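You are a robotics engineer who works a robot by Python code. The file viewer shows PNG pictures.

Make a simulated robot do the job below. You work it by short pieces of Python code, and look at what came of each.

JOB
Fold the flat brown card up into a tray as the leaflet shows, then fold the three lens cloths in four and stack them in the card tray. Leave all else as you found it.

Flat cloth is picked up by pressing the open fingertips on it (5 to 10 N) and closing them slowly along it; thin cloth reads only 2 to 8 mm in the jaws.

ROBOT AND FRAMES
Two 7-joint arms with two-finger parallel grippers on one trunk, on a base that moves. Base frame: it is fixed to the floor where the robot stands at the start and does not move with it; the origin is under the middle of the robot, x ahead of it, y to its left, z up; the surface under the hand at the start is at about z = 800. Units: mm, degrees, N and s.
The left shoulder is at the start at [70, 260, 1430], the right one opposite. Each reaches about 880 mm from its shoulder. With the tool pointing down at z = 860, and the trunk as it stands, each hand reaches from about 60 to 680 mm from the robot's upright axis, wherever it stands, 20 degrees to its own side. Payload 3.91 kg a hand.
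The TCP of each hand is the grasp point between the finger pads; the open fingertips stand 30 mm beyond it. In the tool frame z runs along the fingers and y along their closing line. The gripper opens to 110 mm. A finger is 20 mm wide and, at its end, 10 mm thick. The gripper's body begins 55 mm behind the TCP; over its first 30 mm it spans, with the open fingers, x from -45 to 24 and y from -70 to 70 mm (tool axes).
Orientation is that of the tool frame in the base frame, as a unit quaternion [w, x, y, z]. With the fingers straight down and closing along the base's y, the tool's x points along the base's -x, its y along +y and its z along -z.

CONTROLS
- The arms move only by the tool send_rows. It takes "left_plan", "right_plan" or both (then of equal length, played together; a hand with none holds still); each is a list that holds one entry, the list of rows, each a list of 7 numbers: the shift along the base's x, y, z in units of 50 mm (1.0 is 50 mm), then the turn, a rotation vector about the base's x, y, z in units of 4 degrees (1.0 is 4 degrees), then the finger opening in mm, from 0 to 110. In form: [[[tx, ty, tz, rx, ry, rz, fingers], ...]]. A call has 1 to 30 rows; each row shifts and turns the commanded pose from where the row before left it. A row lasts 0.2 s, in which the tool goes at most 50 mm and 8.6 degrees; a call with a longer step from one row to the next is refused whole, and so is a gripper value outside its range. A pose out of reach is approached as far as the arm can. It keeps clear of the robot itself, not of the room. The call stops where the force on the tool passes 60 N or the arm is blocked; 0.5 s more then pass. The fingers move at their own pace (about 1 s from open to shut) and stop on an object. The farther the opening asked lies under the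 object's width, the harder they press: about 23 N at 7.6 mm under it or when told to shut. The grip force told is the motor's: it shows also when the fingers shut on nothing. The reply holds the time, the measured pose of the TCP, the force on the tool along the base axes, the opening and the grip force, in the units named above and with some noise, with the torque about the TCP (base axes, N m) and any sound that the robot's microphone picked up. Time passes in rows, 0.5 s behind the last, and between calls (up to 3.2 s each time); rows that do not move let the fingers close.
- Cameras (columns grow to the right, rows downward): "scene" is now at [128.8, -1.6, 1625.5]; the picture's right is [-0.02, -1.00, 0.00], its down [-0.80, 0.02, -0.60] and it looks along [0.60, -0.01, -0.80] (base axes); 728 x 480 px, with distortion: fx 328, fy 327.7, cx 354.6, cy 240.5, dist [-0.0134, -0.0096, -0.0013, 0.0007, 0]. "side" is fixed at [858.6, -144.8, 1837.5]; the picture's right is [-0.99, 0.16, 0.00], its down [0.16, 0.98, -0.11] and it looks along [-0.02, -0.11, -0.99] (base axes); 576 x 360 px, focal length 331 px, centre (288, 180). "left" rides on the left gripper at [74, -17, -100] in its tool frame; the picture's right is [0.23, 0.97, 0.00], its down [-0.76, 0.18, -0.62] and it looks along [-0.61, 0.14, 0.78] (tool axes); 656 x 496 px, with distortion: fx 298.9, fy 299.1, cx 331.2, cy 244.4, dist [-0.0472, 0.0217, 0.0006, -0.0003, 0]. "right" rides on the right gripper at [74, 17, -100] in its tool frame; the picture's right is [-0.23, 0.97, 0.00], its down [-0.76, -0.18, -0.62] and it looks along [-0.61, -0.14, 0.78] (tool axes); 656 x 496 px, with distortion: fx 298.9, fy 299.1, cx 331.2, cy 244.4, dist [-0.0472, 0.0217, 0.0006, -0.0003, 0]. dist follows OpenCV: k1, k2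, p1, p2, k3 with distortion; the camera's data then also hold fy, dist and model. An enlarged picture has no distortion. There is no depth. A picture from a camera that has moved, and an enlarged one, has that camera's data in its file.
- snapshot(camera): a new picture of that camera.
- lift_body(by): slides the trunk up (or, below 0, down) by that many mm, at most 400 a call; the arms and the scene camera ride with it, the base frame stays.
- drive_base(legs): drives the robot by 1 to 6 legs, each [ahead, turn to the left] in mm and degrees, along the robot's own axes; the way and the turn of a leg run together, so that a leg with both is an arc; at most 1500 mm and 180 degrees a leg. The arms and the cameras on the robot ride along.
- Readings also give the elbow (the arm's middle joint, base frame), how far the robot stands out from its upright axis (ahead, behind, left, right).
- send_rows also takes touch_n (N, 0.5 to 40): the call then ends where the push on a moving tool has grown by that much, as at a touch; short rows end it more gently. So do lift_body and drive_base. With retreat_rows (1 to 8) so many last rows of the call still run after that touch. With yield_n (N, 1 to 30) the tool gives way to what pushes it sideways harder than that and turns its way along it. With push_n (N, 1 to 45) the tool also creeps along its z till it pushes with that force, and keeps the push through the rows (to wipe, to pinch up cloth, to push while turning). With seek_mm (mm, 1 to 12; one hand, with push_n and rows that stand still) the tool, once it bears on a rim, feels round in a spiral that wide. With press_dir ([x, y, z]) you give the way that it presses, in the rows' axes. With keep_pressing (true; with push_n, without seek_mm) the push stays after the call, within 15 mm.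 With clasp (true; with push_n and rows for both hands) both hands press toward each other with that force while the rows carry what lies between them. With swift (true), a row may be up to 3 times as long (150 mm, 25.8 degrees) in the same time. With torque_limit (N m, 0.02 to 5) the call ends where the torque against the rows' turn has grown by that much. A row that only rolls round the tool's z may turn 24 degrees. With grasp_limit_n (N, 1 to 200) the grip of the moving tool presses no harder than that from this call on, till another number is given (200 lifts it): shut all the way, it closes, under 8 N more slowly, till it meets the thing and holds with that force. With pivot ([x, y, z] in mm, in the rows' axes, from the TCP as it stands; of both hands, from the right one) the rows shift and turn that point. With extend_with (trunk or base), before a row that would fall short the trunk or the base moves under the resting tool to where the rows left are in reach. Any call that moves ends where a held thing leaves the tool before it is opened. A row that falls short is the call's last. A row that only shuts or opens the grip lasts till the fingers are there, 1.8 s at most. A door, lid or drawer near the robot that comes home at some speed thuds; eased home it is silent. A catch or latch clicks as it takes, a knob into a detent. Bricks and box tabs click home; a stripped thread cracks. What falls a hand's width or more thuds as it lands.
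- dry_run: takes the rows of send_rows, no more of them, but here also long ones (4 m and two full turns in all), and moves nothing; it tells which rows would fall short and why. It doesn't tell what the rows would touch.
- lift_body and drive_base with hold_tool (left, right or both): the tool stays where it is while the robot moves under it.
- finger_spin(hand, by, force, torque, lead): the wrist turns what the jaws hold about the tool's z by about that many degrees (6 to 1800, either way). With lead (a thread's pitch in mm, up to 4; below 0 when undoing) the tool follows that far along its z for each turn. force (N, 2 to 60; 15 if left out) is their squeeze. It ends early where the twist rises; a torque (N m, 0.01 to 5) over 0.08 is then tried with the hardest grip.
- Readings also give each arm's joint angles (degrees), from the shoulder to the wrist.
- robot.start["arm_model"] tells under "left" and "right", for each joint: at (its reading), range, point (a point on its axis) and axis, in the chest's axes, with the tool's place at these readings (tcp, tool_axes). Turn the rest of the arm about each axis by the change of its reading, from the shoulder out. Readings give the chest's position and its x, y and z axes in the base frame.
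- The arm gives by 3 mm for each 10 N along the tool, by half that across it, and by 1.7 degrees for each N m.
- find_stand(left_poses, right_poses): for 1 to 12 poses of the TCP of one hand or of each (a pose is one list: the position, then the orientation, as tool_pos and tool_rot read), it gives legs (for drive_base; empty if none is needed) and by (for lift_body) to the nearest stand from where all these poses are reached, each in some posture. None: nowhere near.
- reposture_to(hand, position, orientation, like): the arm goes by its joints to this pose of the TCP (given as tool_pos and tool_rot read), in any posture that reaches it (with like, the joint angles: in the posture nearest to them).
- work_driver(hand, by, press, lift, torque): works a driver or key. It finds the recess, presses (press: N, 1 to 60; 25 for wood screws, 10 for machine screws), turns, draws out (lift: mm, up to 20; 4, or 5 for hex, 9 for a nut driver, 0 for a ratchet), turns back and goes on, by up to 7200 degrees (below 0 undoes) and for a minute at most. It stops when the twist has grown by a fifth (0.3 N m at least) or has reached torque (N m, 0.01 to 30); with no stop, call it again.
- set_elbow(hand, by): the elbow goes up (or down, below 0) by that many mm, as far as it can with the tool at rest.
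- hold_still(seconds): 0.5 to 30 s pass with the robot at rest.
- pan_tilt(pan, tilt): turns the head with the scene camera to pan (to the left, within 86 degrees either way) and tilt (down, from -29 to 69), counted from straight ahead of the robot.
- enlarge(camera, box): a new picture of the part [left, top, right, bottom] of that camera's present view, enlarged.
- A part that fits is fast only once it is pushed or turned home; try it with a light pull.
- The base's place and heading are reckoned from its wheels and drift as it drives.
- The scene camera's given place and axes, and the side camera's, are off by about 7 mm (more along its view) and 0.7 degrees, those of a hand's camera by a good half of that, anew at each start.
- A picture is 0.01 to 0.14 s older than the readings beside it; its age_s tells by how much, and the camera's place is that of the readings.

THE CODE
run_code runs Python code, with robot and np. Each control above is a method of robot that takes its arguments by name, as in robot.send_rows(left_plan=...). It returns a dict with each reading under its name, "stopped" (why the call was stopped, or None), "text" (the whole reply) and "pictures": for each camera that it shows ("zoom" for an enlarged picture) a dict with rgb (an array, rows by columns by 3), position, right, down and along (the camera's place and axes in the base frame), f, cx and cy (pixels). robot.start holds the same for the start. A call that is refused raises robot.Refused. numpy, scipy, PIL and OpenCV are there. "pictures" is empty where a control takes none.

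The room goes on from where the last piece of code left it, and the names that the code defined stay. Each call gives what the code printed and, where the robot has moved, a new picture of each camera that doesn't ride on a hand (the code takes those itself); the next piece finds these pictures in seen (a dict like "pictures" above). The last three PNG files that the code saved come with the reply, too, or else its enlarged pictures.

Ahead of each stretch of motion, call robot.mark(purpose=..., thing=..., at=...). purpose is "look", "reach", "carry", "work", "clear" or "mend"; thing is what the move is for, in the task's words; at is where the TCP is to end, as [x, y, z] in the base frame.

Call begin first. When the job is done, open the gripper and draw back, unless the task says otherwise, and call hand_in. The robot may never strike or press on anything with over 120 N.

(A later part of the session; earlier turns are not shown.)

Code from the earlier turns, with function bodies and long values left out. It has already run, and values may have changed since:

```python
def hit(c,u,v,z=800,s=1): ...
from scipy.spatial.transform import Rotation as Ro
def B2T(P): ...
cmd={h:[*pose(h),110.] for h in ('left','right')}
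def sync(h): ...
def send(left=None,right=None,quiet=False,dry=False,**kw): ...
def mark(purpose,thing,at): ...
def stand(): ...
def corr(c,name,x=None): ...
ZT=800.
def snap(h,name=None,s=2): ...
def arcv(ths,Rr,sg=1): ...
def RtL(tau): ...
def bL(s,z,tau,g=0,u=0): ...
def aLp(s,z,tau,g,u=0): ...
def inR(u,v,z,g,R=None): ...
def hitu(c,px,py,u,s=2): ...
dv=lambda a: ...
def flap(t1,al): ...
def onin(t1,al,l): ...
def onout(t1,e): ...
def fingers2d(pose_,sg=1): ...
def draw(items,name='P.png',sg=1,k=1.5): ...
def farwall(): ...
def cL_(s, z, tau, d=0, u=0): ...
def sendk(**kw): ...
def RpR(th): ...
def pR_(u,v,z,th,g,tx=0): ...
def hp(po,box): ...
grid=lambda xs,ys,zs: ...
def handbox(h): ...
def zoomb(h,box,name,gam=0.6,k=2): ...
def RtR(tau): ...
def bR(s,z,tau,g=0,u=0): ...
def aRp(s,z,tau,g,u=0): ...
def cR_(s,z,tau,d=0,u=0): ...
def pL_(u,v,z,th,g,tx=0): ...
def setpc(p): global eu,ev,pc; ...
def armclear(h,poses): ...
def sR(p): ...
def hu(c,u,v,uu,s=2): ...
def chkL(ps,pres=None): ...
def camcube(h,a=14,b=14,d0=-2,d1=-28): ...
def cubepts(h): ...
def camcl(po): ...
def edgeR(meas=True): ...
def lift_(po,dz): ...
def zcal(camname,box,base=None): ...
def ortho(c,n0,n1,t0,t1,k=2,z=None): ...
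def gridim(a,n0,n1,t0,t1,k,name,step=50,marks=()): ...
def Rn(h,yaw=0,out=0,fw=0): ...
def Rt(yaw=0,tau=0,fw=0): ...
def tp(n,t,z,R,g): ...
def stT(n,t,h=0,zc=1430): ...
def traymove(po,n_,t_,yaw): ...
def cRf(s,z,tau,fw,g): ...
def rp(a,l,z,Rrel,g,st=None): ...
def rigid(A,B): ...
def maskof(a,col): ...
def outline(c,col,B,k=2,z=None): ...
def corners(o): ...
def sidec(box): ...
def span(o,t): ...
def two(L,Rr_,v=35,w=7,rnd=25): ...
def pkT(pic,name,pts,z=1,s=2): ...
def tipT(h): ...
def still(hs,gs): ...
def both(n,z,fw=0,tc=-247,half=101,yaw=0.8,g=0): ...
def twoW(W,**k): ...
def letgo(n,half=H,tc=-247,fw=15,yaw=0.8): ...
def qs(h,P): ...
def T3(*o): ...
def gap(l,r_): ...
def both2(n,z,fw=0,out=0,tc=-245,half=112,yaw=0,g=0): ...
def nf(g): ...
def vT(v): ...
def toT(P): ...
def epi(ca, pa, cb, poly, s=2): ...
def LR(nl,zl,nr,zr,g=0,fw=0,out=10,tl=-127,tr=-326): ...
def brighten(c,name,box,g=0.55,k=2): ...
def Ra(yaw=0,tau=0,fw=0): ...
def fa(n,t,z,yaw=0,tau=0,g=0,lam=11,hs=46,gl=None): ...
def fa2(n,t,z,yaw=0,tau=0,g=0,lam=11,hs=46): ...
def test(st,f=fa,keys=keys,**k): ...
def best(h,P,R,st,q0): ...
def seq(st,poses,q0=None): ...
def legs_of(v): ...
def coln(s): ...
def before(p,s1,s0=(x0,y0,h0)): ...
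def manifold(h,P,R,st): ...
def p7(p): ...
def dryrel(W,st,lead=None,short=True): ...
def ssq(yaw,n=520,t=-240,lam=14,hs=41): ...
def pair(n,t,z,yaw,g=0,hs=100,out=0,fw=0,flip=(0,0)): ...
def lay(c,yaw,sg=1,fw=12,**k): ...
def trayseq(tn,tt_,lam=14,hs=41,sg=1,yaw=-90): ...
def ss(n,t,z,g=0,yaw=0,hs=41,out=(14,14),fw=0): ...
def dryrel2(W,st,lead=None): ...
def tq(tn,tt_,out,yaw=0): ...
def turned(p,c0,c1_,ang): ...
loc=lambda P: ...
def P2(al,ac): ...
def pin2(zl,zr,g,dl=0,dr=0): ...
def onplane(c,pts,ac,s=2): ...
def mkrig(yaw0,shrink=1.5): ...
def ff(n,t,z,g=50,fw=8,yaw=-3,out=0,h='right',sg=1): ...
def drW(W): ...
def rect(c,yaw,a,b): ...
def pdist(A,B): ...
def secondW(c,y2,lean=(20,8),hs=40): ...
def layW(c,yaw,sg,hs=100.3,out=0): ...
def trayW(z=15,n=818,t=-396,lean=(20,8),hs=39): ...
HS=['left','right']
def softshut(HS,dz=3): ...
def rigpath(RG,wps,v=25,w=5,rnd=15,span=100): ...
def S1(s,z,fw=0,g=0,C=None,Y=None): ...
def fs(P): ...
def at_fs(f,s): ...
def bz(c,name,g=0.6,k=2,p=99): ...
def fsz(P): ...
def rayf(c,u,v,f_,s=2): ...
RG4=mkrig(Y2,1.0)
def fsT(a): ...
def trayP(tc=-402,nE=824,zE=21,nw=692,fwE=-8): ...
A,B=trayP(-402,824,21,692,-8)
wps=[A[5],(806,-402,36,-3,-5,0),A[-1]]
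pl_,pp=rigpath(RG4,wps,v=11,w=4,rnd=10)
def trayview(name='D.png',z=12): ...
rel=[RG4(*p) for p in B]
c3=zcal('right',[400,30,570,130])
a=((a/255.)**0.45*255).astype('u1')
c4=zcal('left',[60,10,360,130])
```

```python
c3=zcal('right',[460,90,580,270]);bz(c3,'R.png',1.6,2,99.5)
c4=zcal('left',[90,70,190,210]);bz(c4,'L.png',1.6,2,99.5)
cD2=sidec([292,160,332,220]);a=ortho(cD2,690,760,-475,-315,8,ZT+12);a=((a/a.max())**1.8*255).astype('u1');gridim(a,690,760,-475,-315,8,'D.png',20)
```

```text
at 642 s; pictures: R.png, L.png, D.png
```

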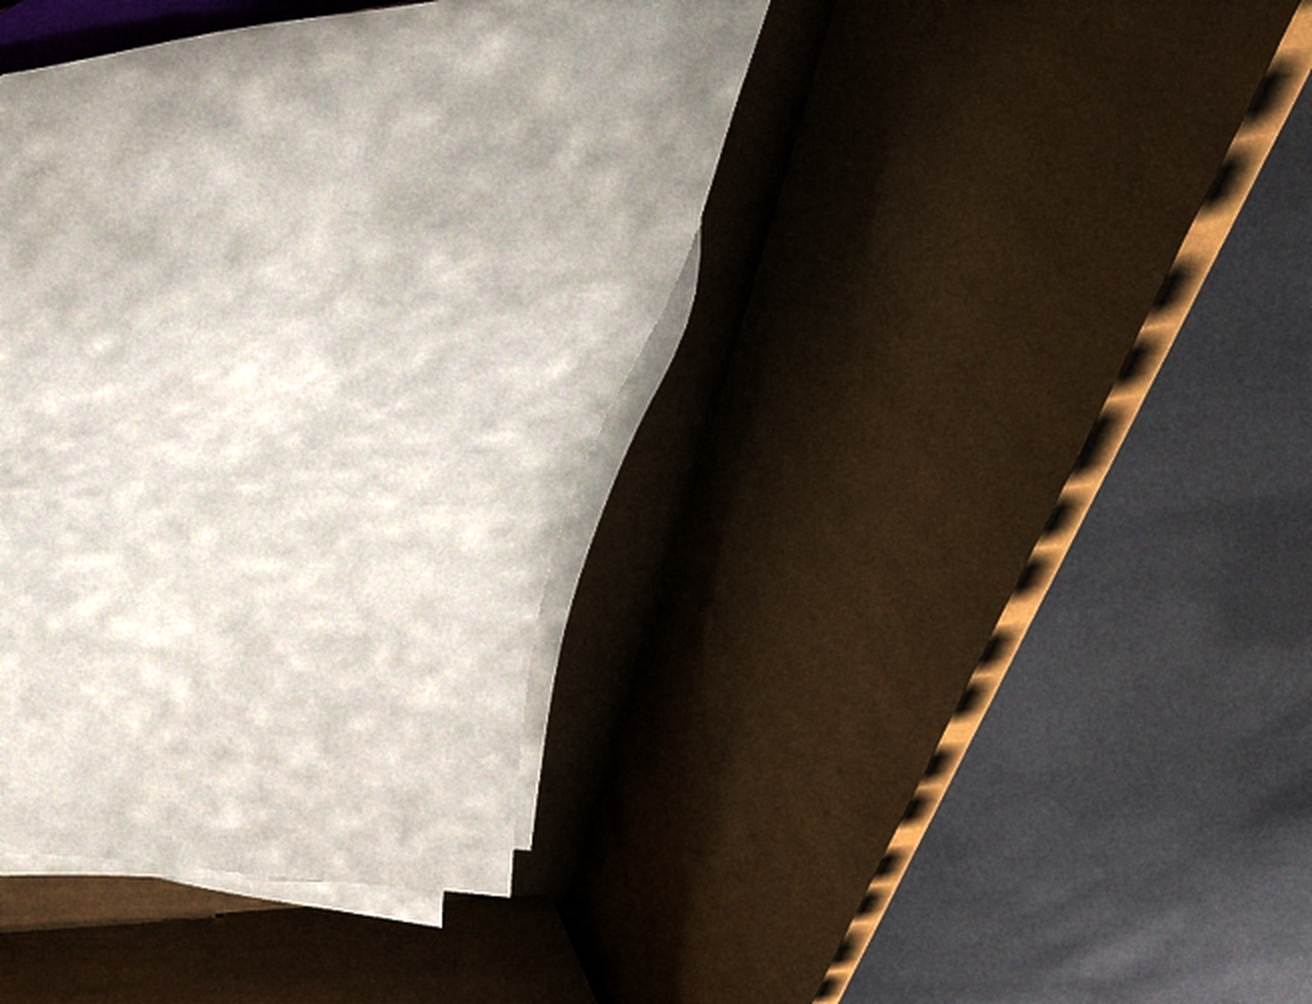

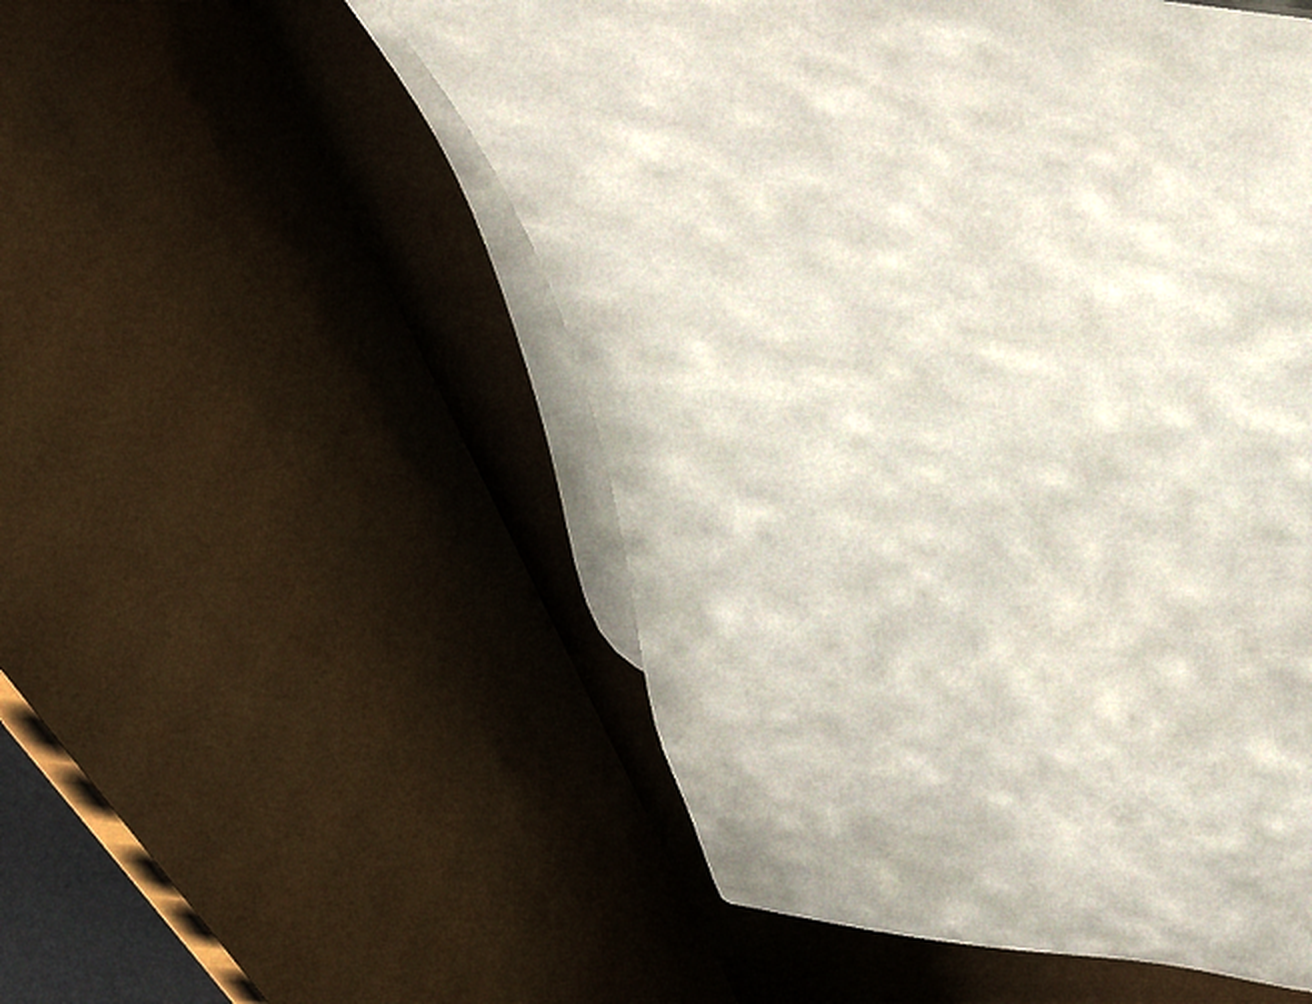

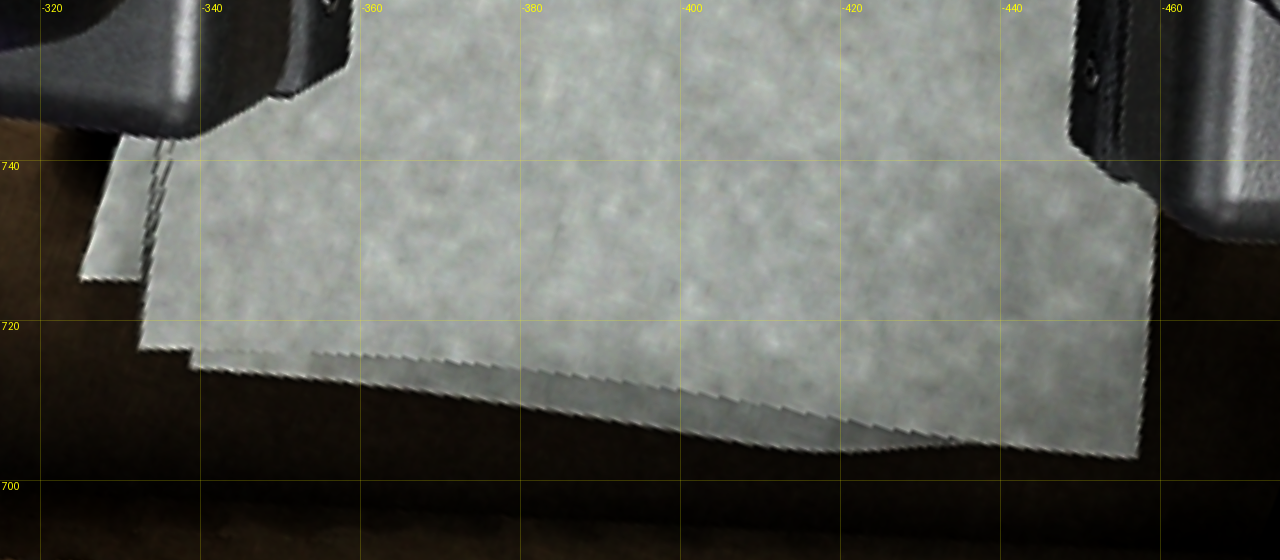

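```python
cT=sidec([365,235,500,360]);a=ortho(cT,350,670,-100,220,3,ZT+1);gridim(a,350,670,-100,220,3,'D.png',20)
print(stand())
for lean in ((0,0),(0,15),(-10,20),(15,15),(0,25)):
    W=[pair(760,-300,110,0,48,60,(15,8)),pair(620,-80,100,0,48,90,lean),pair(508,57,60,-3.5,48,100,lean),pair(508,57,2,-3.5,48,100,lean),pair(508,57,115,-3.5,0,100,lean)]
    print(lean,drW(W))
def tq_(p): 
    q=Ro.from_matrix(p[1]).as_quat();return [*map(float,p[0]),float(q[3]),*map(float,q[:3])]
Wt=[pair(508,57,2,-3.5,48,100),pair(508,57,115,-3.5,0,100)]
print(robot.find_stand(left_poses=[tq_(w[0]) for w in Wt],right_poses=[tq_(w[1]) for w in Wt])['text'])
```

```text
(277.2, -72.2, 1.0, 1333.7)
(0, 0) left : row 5 (row 5: joint 3, 4 at its end ; short by 46.0 mm and 0.0 degrees | right : row 3, 4, 5 (row 3: body; short by 35.0 mm and 1.0 degrees
(0, 15) left : row 5 (row 5: joint 3, 4 at its end ; short by 46.0 mm and 0.0 degrees
(-10, 20) left : row 5 (row 5: joint 3, 4 at its end ; short by 52.0 mm and 0.0 degrees
(15, 15) left : row 5 (row 5: joint 3, 4 at its end ; short by 17.0 mm and 0.0 degrees
(0, 25) left : row 5 (row 5: joint 3, 4 at its end ; short by 46.0 mm and 0.0 degrees
legs: [[0.0, 15.0]]
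by: 0.0
at 642 s; pictures: scene, side, D.png
```

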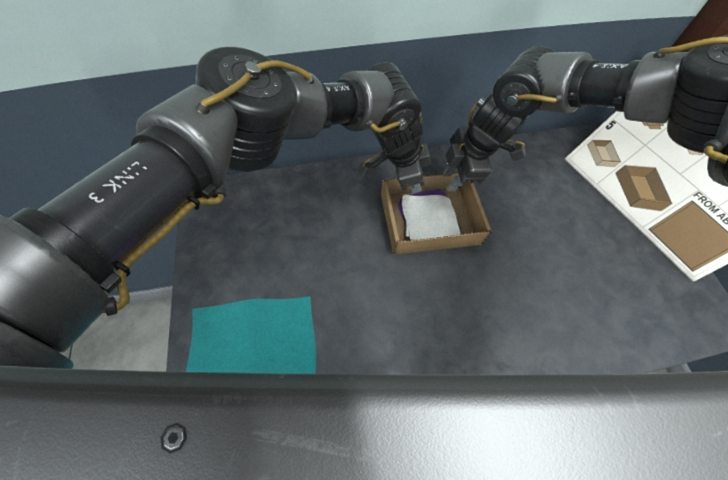

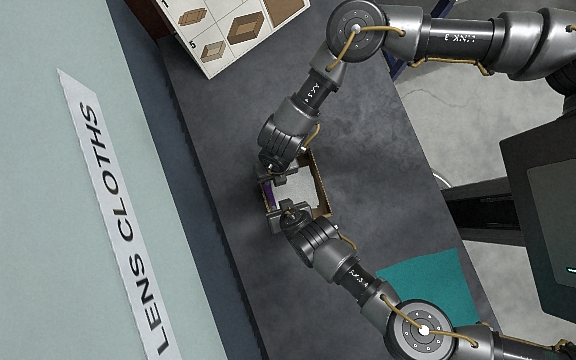

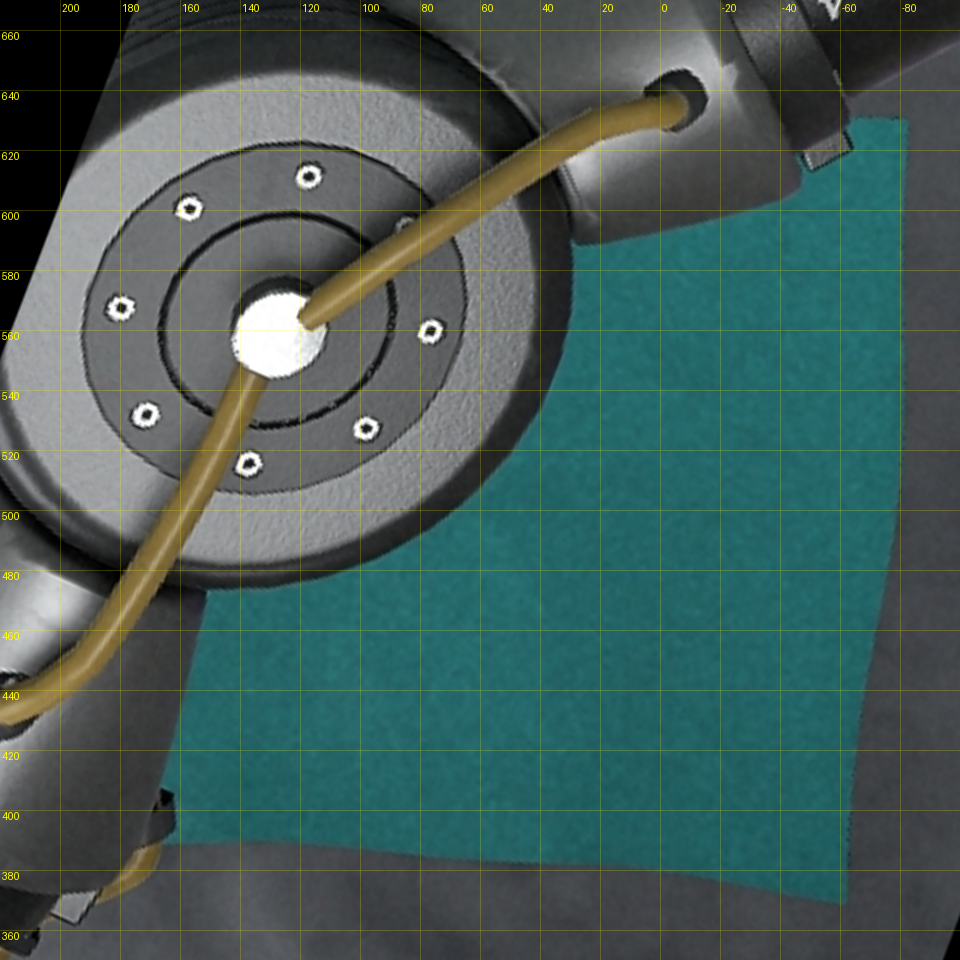

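```python
def tealW(lean,Y=-55,C=(715,-137)):
    C=np.array(C,float);p=lambda a:pair(a[0],a[1],a[2],a[3],a[5],100,lean,a[4])
    W=[pair(760,-300,110,0,48,60,(15,8)),pair(620,-80,70,0,48,90,lean),pair(515,50,35,-3.5,48,100,lean),pair(508,57,2,-3.5,48,100,lean)]
    W+=[p(a) for a in ((510,57,50,-3.5,0,0),(530,54,85,-3.5,0,0),(560,48,118,-3.5,0,0),(600,20,132,-20,0,0))]
    W+=[p(S1(*a,C=C,Y=Y)) for a in ((-108,130),(-80,112),(-10,56,3),(43,6.5,5),(55,44,2))]
    W+=[pair(*C,60,Y+45,48,80,(12,6)),pair(*C,7,Y+90,48,41,(20,8)),pair(*C,135,Y+90,48,41,(20,8))]
    return W
for lean in ((0,8),(0,11),(0,15),(8,11),(12,12)):
    for Y in (-55,-50): print(lean,Y,drW(tealW(lean,Y)))
```

```text
(0, 8) -55 left : row 7 (row 7: joint 3, 4 at its end ; short by 45.0 mm and 0.0 degrees
(0, 8) -50 left : row 7 (row 7: joint 3, 4 at its end ; short by 45.0 mm and 0.0 degrees
(0, 11) -55 left : row 7 (row 7: joint 3, 4 at its end ; short by 45.0 mm and 0.0 degrees
(0, 11) -50 left : row 7 (row 7: joint 3, 4 at its end ; short by 45.0 mm and 0.0 degrees
(0, 15) -55 left : row 7 (row 7: joint 3, 4 at its end ; short by 45.0 mm and 0.0 degrees
(0, 15) -50 left : row 7 (row 7: joint 3, 4 at its end ; short by 45.0 mm and 0.0 degrees
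(8, 11) -55 every row is in reach
(8, 11) -50 every row is in reach
(12, 12) -55 every row is in reach
(12, 12) -50 every row is in reach
at 642 s; pictures: scene, side
```

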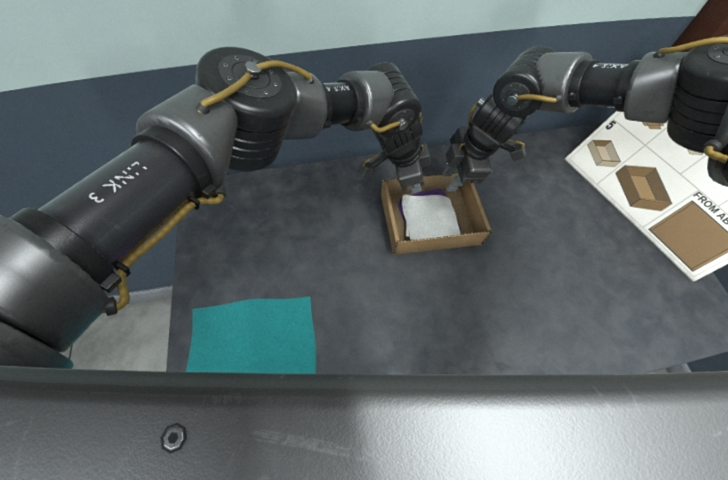

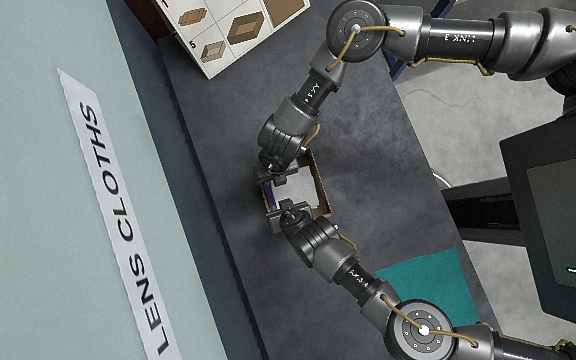

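```python
LE=(10,10)
W=[pair(790,-360,100,-3,34,48,(19,8),-5),pair(700,-200,92,-3,44,75,(15,9)),pair(560,10,58,-3.5,48,98,LE),pair(512,52,30,-3.5,48,100,LE),pair(509,54,18,-3.5,48,100,LE)]
pl_=twoW(W,v=40,w=6,rnd=25);print(len(pl_['left']),min(gap(a,b) for a,b in zip(pl_['left'],pl_['right'])))
send(**pl_,dry=True)
mark('reach','teal lens cloth',W[-1][1][0])
r=send(**pl_)
print(tipT('left'),tipT('right'))
pL=snap('left','L.png',2);pR=snap('right','R.png',2);cD2=trayview()
```

```text
18 34
every row is in reach
t 645.6 stopped: None
  left [473.2 258.8 848.4] z [0.024, -0.166, -0.986] F [0.0, -0.4, 0.2] M [0.07, -0.01, 0.0] w 48.8 g 0.1 q [57.2, 65.7, -122.7, 132.8, -31.1, -43.1, 47.7] el [476.0, 529.0, 1222.0]
  right [502.4  51.4 848. ] z [-0.022, 0.172, -0.985] F [0.2, -0.2, 1.3] M [0.0, 0.01, 0.02] w 46.2 g 0.1 q [62.6, -18.4, -115.1, 97.4, -67.1, -31.1, 106.3] el [653.0, -176.0, 1160.0]
  > left joints allow a turn about the tool's z of: [220.0, -120.0]
  > right joints allow a turn about the tool's z of: [70.0, -280.0]
  > stops so far: 6, the hardest at 78 N
[515.3 153.3  18.8] [502.9 -45.5  18.5]
at 646 s; pictures: scene, side, L.png, R.png, D.png
```

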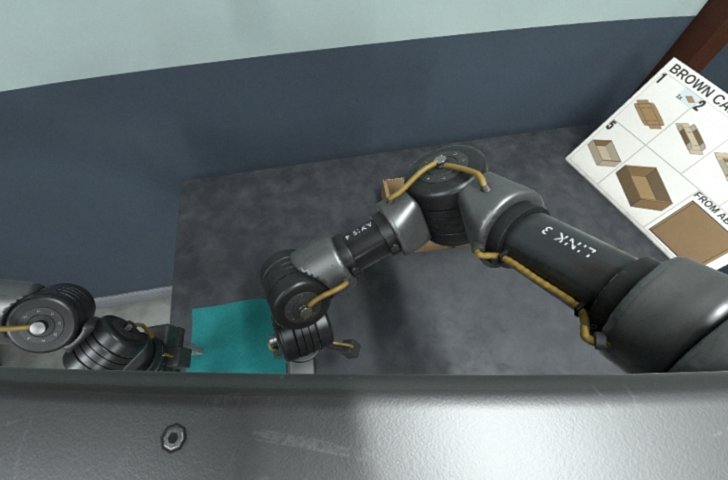

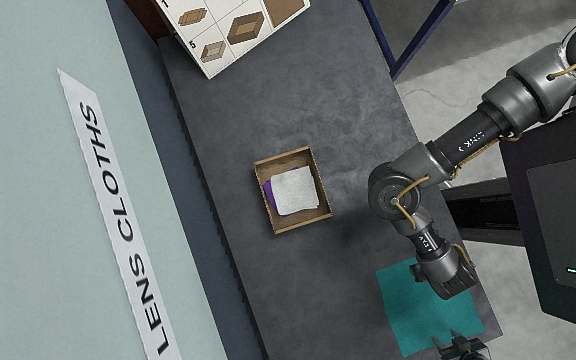

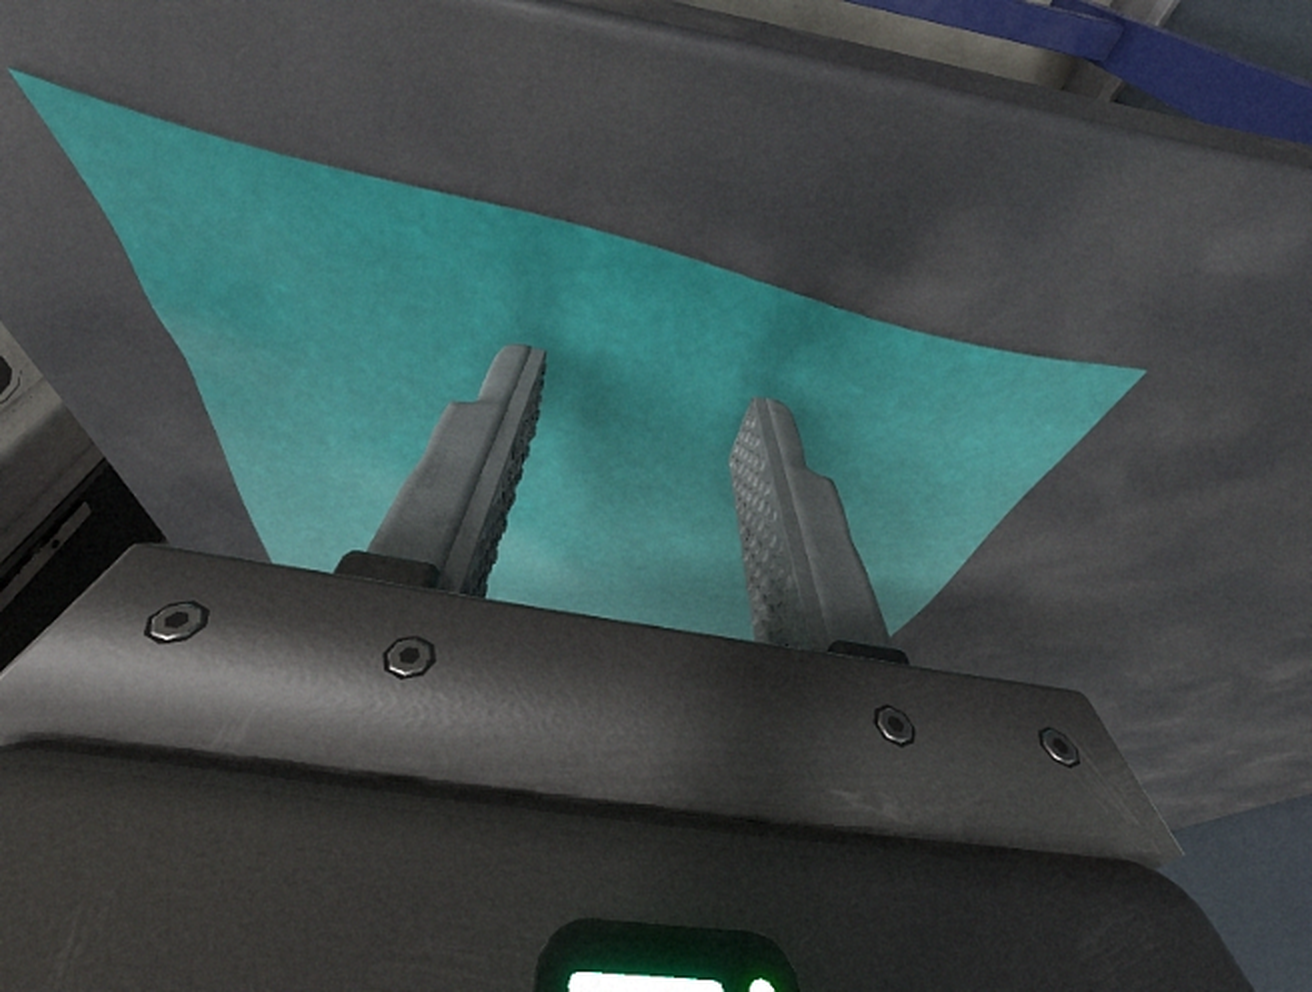

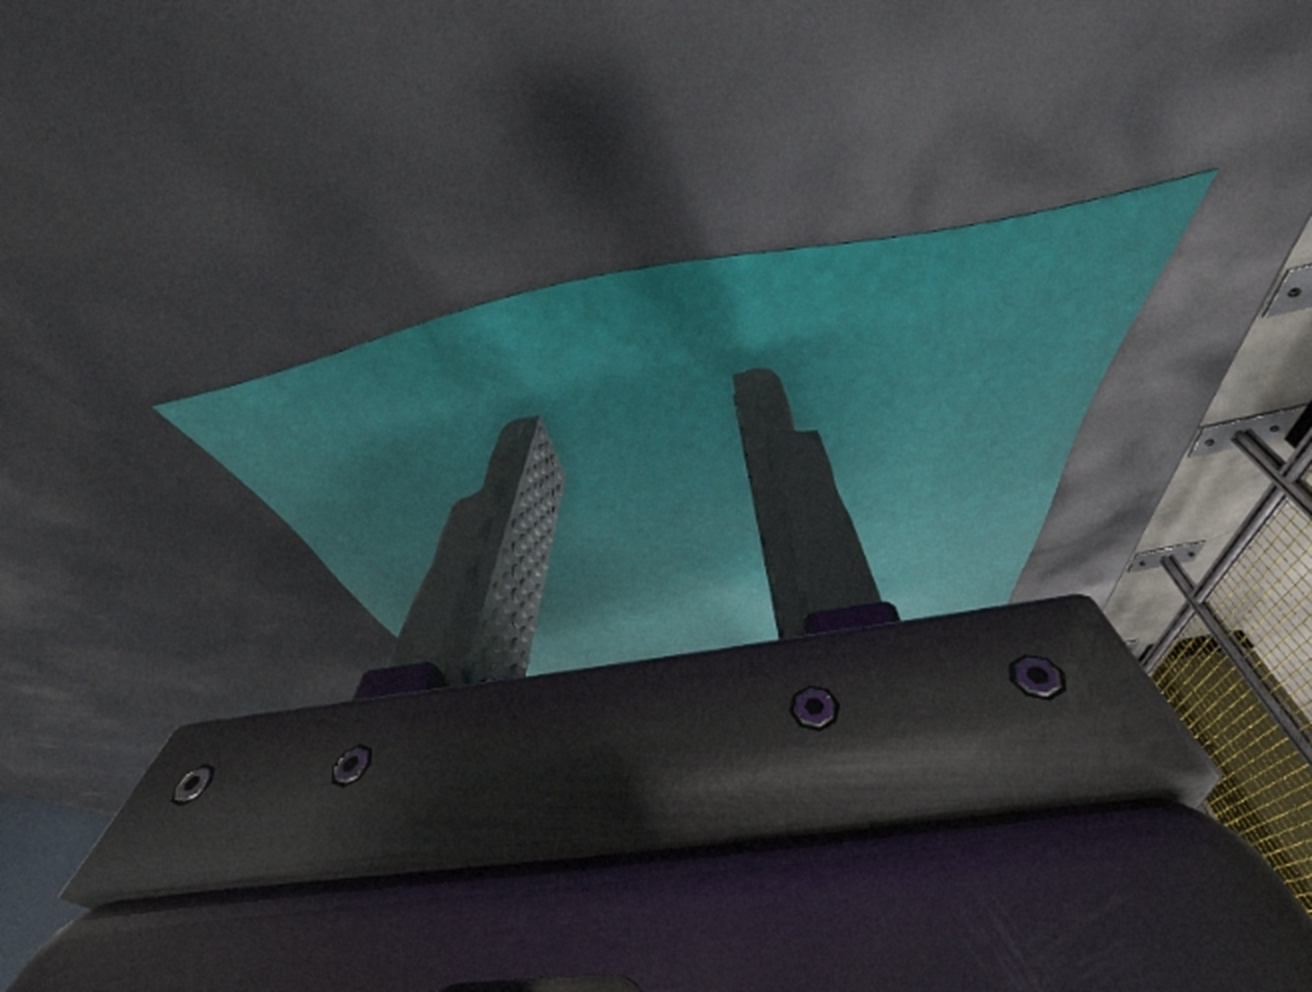

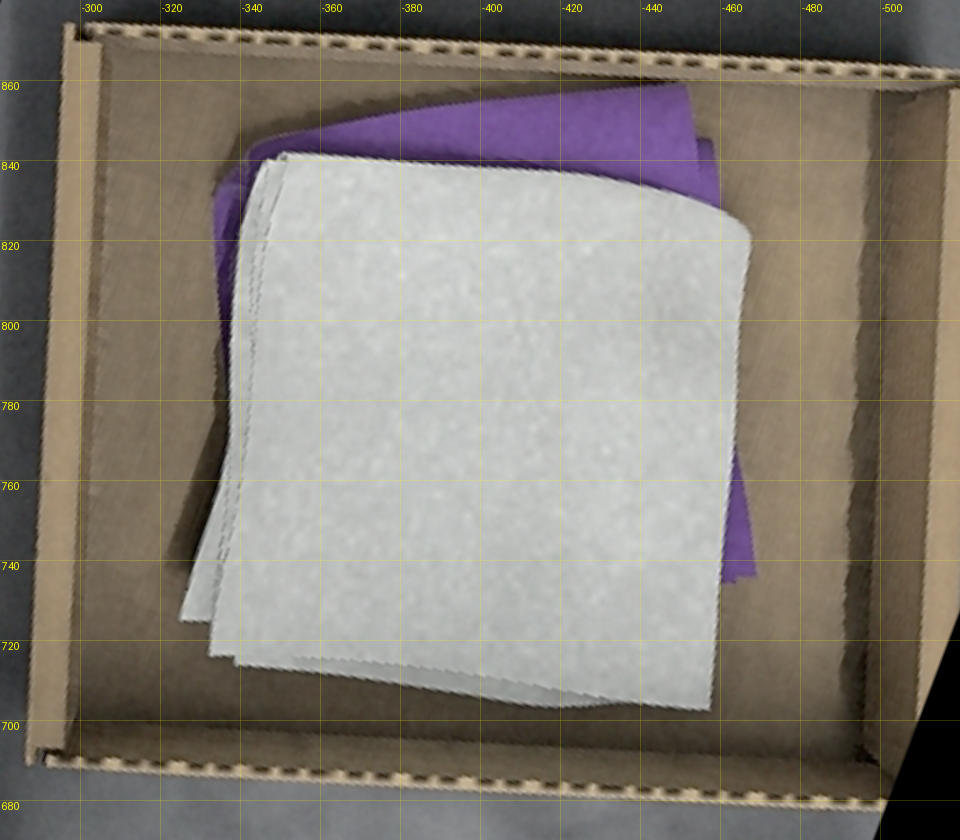

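```python
cl=corr(pL,'left');cr=corr(pR,'right')
def tealmask(c,B,k=3):
    a=ortho(c,*B,k,ZT+1).astype(int);return (a[...,1]-a[...,0]>22)
for nm,c,ts in (('left',cl,(175,165,155,145)),('right',cr,(-35,-45,-55))):
    B=(340,680,-110,230);m=tealmask(c,B)
    for t_ in ts:
        col=np.where(m[:,int((B[3]-t_)*3)])[0];lo,hi=B[1]-col.max()/3,B[1]-col.min()/3;print(nm,t_,round(lo,1),round(hi,1),'mid',round((lo+hi)/2,1))
    row=np.where(m[int((B[1]-(515 if nm=='left' else 503))*3)])[0];print(nm,'edge t',B[3]-row.min()/3 if nm=='left' else B[3]-row.max()/3)
print([B2T(hit(cl,u,v,ZT+1,2))[:2].round(1).tolist() for u,v in ((8,68),(1147,371))],[B2T(hit(cr,u,v,ZT+1,2))[:2].round(1).tolist() for u,v in ((1218,169),(152,406))])
```

```text
left 175 387.7 644.3 mid 516.0
left 165 388.3 644.3 mid 516.3
left 155 387.7 644.3 mid 516.0
left 145 387.7 644.0 mid 515.8
left edge t 185.0
right -35 374.0 630.7 mid 502.3
right -45 372.0 630.3 mid 501.2
right -55 370.3 629.7 mid 500.0
right edge t -78.33333333333331
[[385.2, 197.0], [644.2, 177.4]] [[369.2, -61.7], [629.4, -80.7]]
at 646 s; pictures: none, as the robot has not moved
```

```python
Y0=-4.2
Lp=tp(516,153.5,8,Rn('left',Y0,10),48);Rp=tp(501.3,-47,8,Rn('right',Y0,10),48)
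r=send(**two([Lp],[Rp],v=6),quiet=True)
mark('work','teal lens cloth: pinch the centre line',Rp[0]-[0,0,5])
r=send(**still(HS,[48]*6+[44,40,36,32,28,24,20,20,20]),push_n=7,press_dir=[0,0,-1])
print(tipT('left'),tipT('right'))
pL=snap('left','L.png',2);pR=snap('right','R.png',2)
```

```text
t 651.9 stopped: None
  left [473.8 258.4 832.4] z [0.022, -0.165, -0.986] F [-0.1, -0.2, 6.6] M [0.1, 0.0, 0.0] w 18.4 g 0.5 q [54.8, 64.5, -122.0, 129.8, -28.8, -42.3, 45.2] el [477.0, 525.0, 1212.0]
  right [500.4  50.  832.7] z [-0.019, 0.175, -0.984] F [0.0, -0.9, 7.3] M [-0.02, 0.02, 0.02] w 18.4 g 0.7 q [60.7, -17.9, -116.3, 95.5, -65.2, -32.4, 104.2] el [648.0, -179.0, 1149.0]
  > left joints allow a turn about the tool's z of: [210.0, -120.0]
  > right joints allow a turn about the tool's z of: [80.0, -60.0]
  > stops so far: 6, the hardest at 78 N
[515.7 152.9   2.8] [500.7 -46.4   3.2]
at 652 s; pictures: scene, side, L.png, R.png
```

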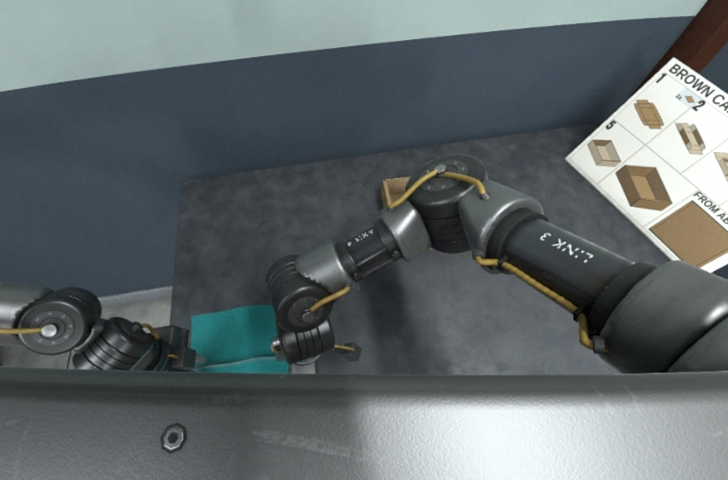

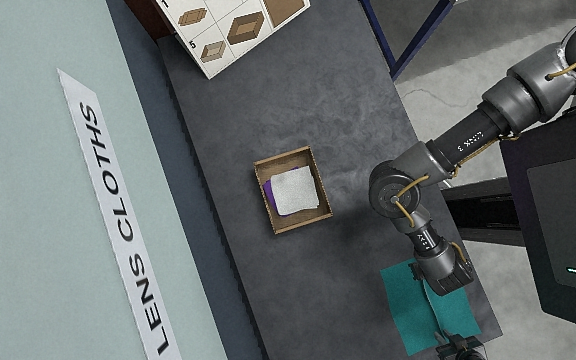

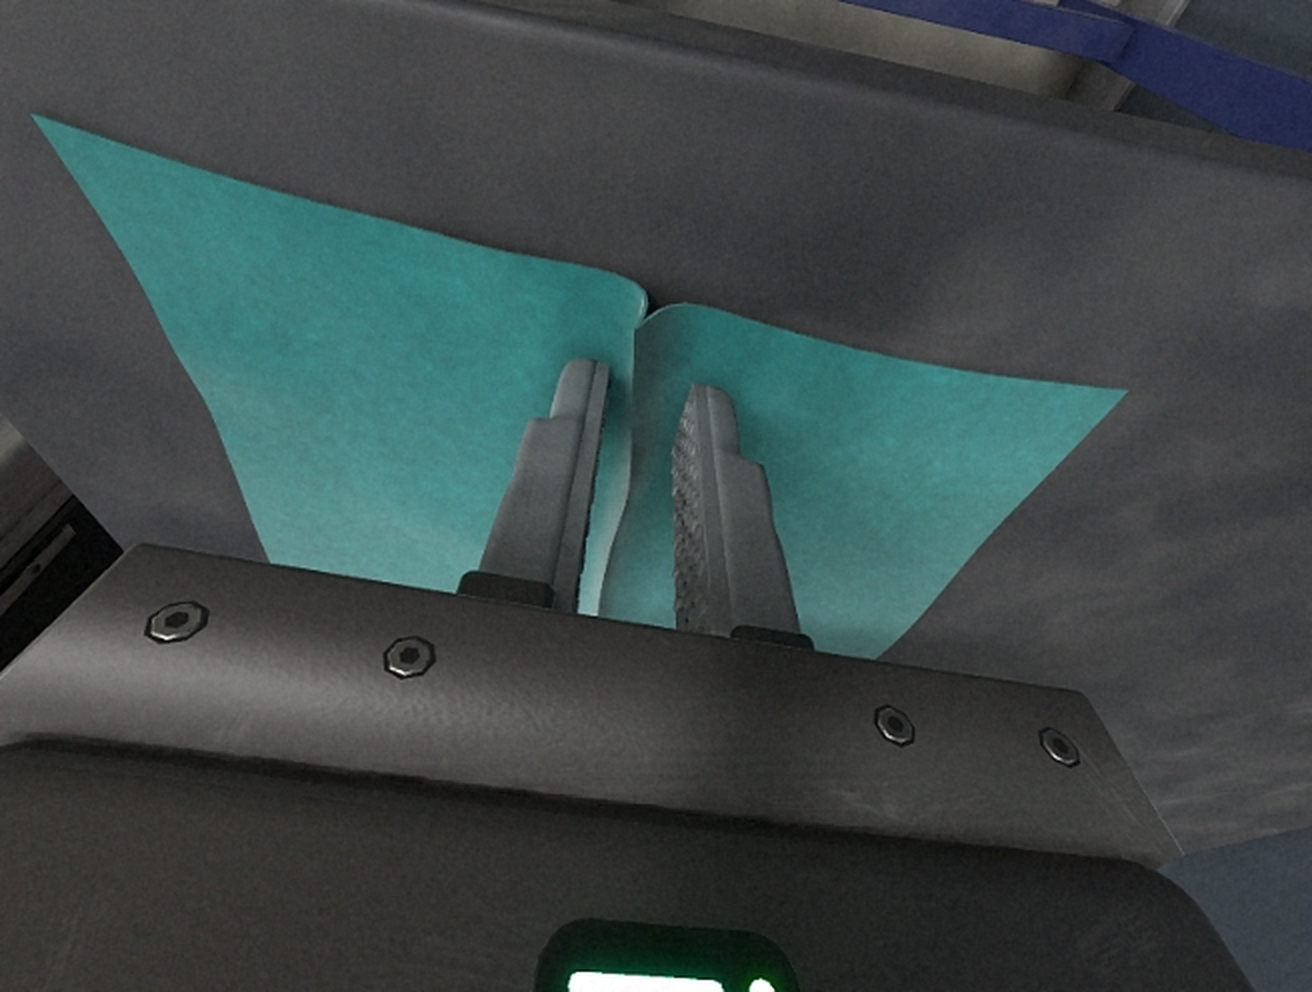

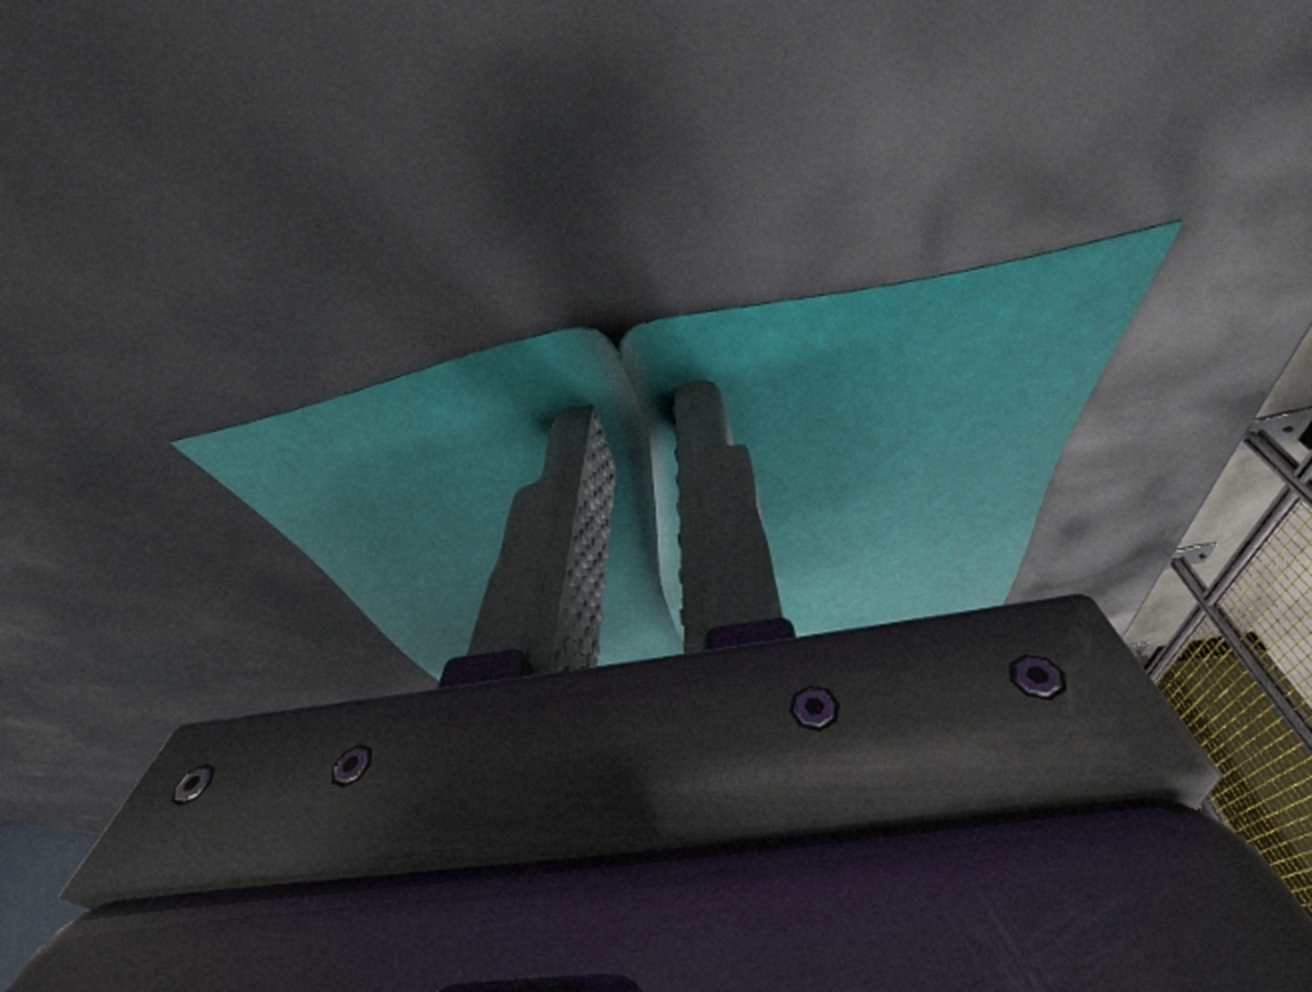

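```python
r=softshut(HS)
for h in HS: sync(h);cmd[h][2]=0.
RG5=mkrig(Y0,1.5)
c0=(tipT('left')+tipT('right'))/2
st=S1(-108,130)
for d1,d2 in ((0,15),(8,30),(20,50),(28,62)):
    wps=[(*c0,Y0,0,0),(c0[0],c0[1],50,Y0,0,0),(c0[0]+d1,c0[1]-d1*.1,85,Y0,0,0),(c0[0]+d2,c0[1]-d2*.2,118,Y0,0,0),(605,18,134,-20,0,0),st]
    pl_,pp=rigpath(RG5,wps,v=24,w=5.5,rnd=15);print(d1,d2,len(pp));send(**pl_,dry=True)
pL=snap('left','L.png',1);pR=snap('right','R.png',1)
```

```text
t 655.7 stopped: None
  left [474.3 259.2 832.7] z [0.023, -0.168, -0.986] F [-0.2, -0.4, 0.3] M [0.04, -0.03, 0.01] w 2.3 g 2.6 q [54.8, 64.5, -122.0, 129.6, -28.7, -42.0, 44.9] el [477.0, 525.0, 1213.0]
  right [501.   49.3 834.1] z [-0.02, 0.171, -0.985] F [0.3, -0.1, 1.5] M [0.02, 0.03, 0.03] w 2.1 g 11.4 q [59.6, -17.2, -114.8, 95.4, -66.9, -33.2, 103.4] el [646.0, -183.0, 1144.0]
  > left joints allow a turn about the tool's z of: [210.0, -120.0]
  > right joints allow a turn about the tool's z of: [70.0, -70.0]
  > stops so far: 6, the hardest at 78 N
rig centre [508.8  53.1   3.8] span 201.4
0 15 18
left hand would fall short: row 5, 6 (row 5: joint 3, 4 at its end (1 is at the shoulder); short by 9.0 mm and 0.0 degrees; another posture of the arm reaches the last pose; with extend_with the robot looks for a place from which the rows are in reach)
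8 30 17
left hand would fall short: row 6 (row 6: joint 3, 4 at its end (1 is at the shoulder); short by 23.0 mm and 1.0 degrees; another posture of the arm reaches the last pose; with extend_with the robot looks for a place from which the rows are in reach)
20 50 17
every row is in reach
28 62 17
every row is in reach
at 656 s; pictures: scene, side, L.png, R.png
```

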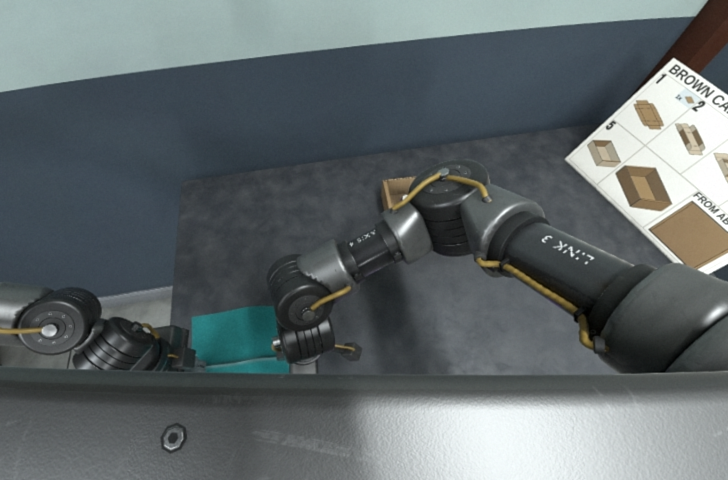

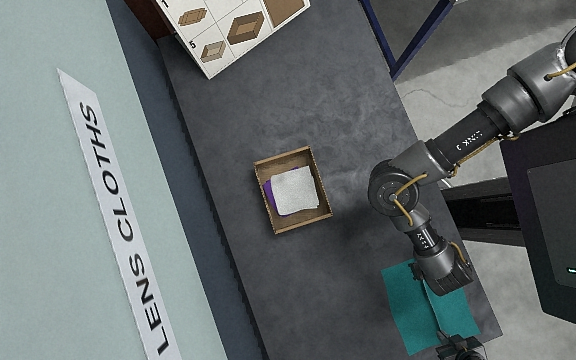

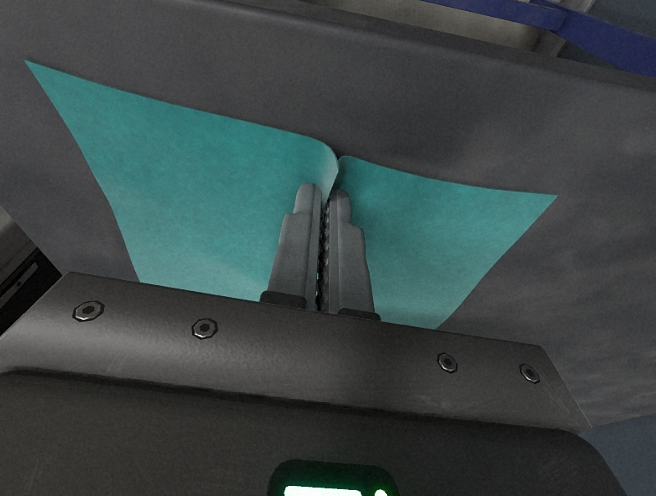

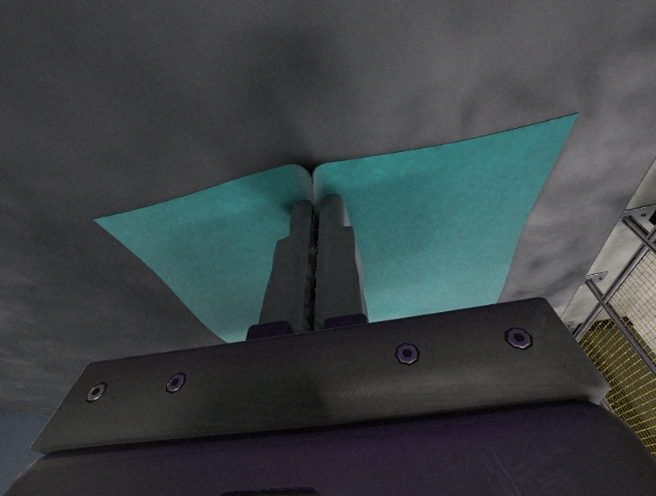

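```python
d1,d2=24,56
wps=[(*c0,Y0,0,0),(c0[0],c0[1],50,Y0,0,0),(c0[0]+d1,c0[1]-d1*.1,85,Y0,0,0),(c0[0]+d2,c0[1]-d2*.2,118,Y0,0,0),(605,18,134,-20,0,0),st]
pl_,pp=rigpath(RG5,wps,v=24,w=5.5,rnd=15)
t_=send(**pl_,dry=True)['text'];assert t_.startswith('every')
mark('work','teal lens cloth: fold in half',pl_['right'][-1][0])
r=send(**pl_)
print(tipT('left'),tipT('right'))
pL=snap('left','L.png',2);pR=snap('right','R.png',2)
```

```text
every row is in reach
t 659.7 stopped: None
  left [722.  159.5 959.5] z [-0.112, -0.127, -0.986] F [-0.4, -0.8, -0.1] M [0.11, -0.06, -0.02] w 2.3 g 2.8 q [89.2, 34.4, -113.8, 108.1, -62.2, 0.6, 27.6] el [665.0, 389.0, 1317.0]
  right [577.7   7.9 959.7] z [0.121, 0.122, -0.985] F [-0.1, -0.6, 1.0] M [0.07, -0.01, 0.04] w 2.1 g 12.2 q [80.0, -14.8, -106.1, 113.3, -80.2, -24.1, 172.1] el [700.0, -195.0, 1264.0]
  > left joints allow a turn about the tool's z of: [200.0, -150.0]
  > right joints allow a turn about the tool's z of: [0.0, -350.0]
  > stops so far: 6, the hardest at 78 N
[735.3   8.  129.9] [ 571.8 -105.6  130.1]
at 661 s; pictures: scene, side, L.png, R.png
```

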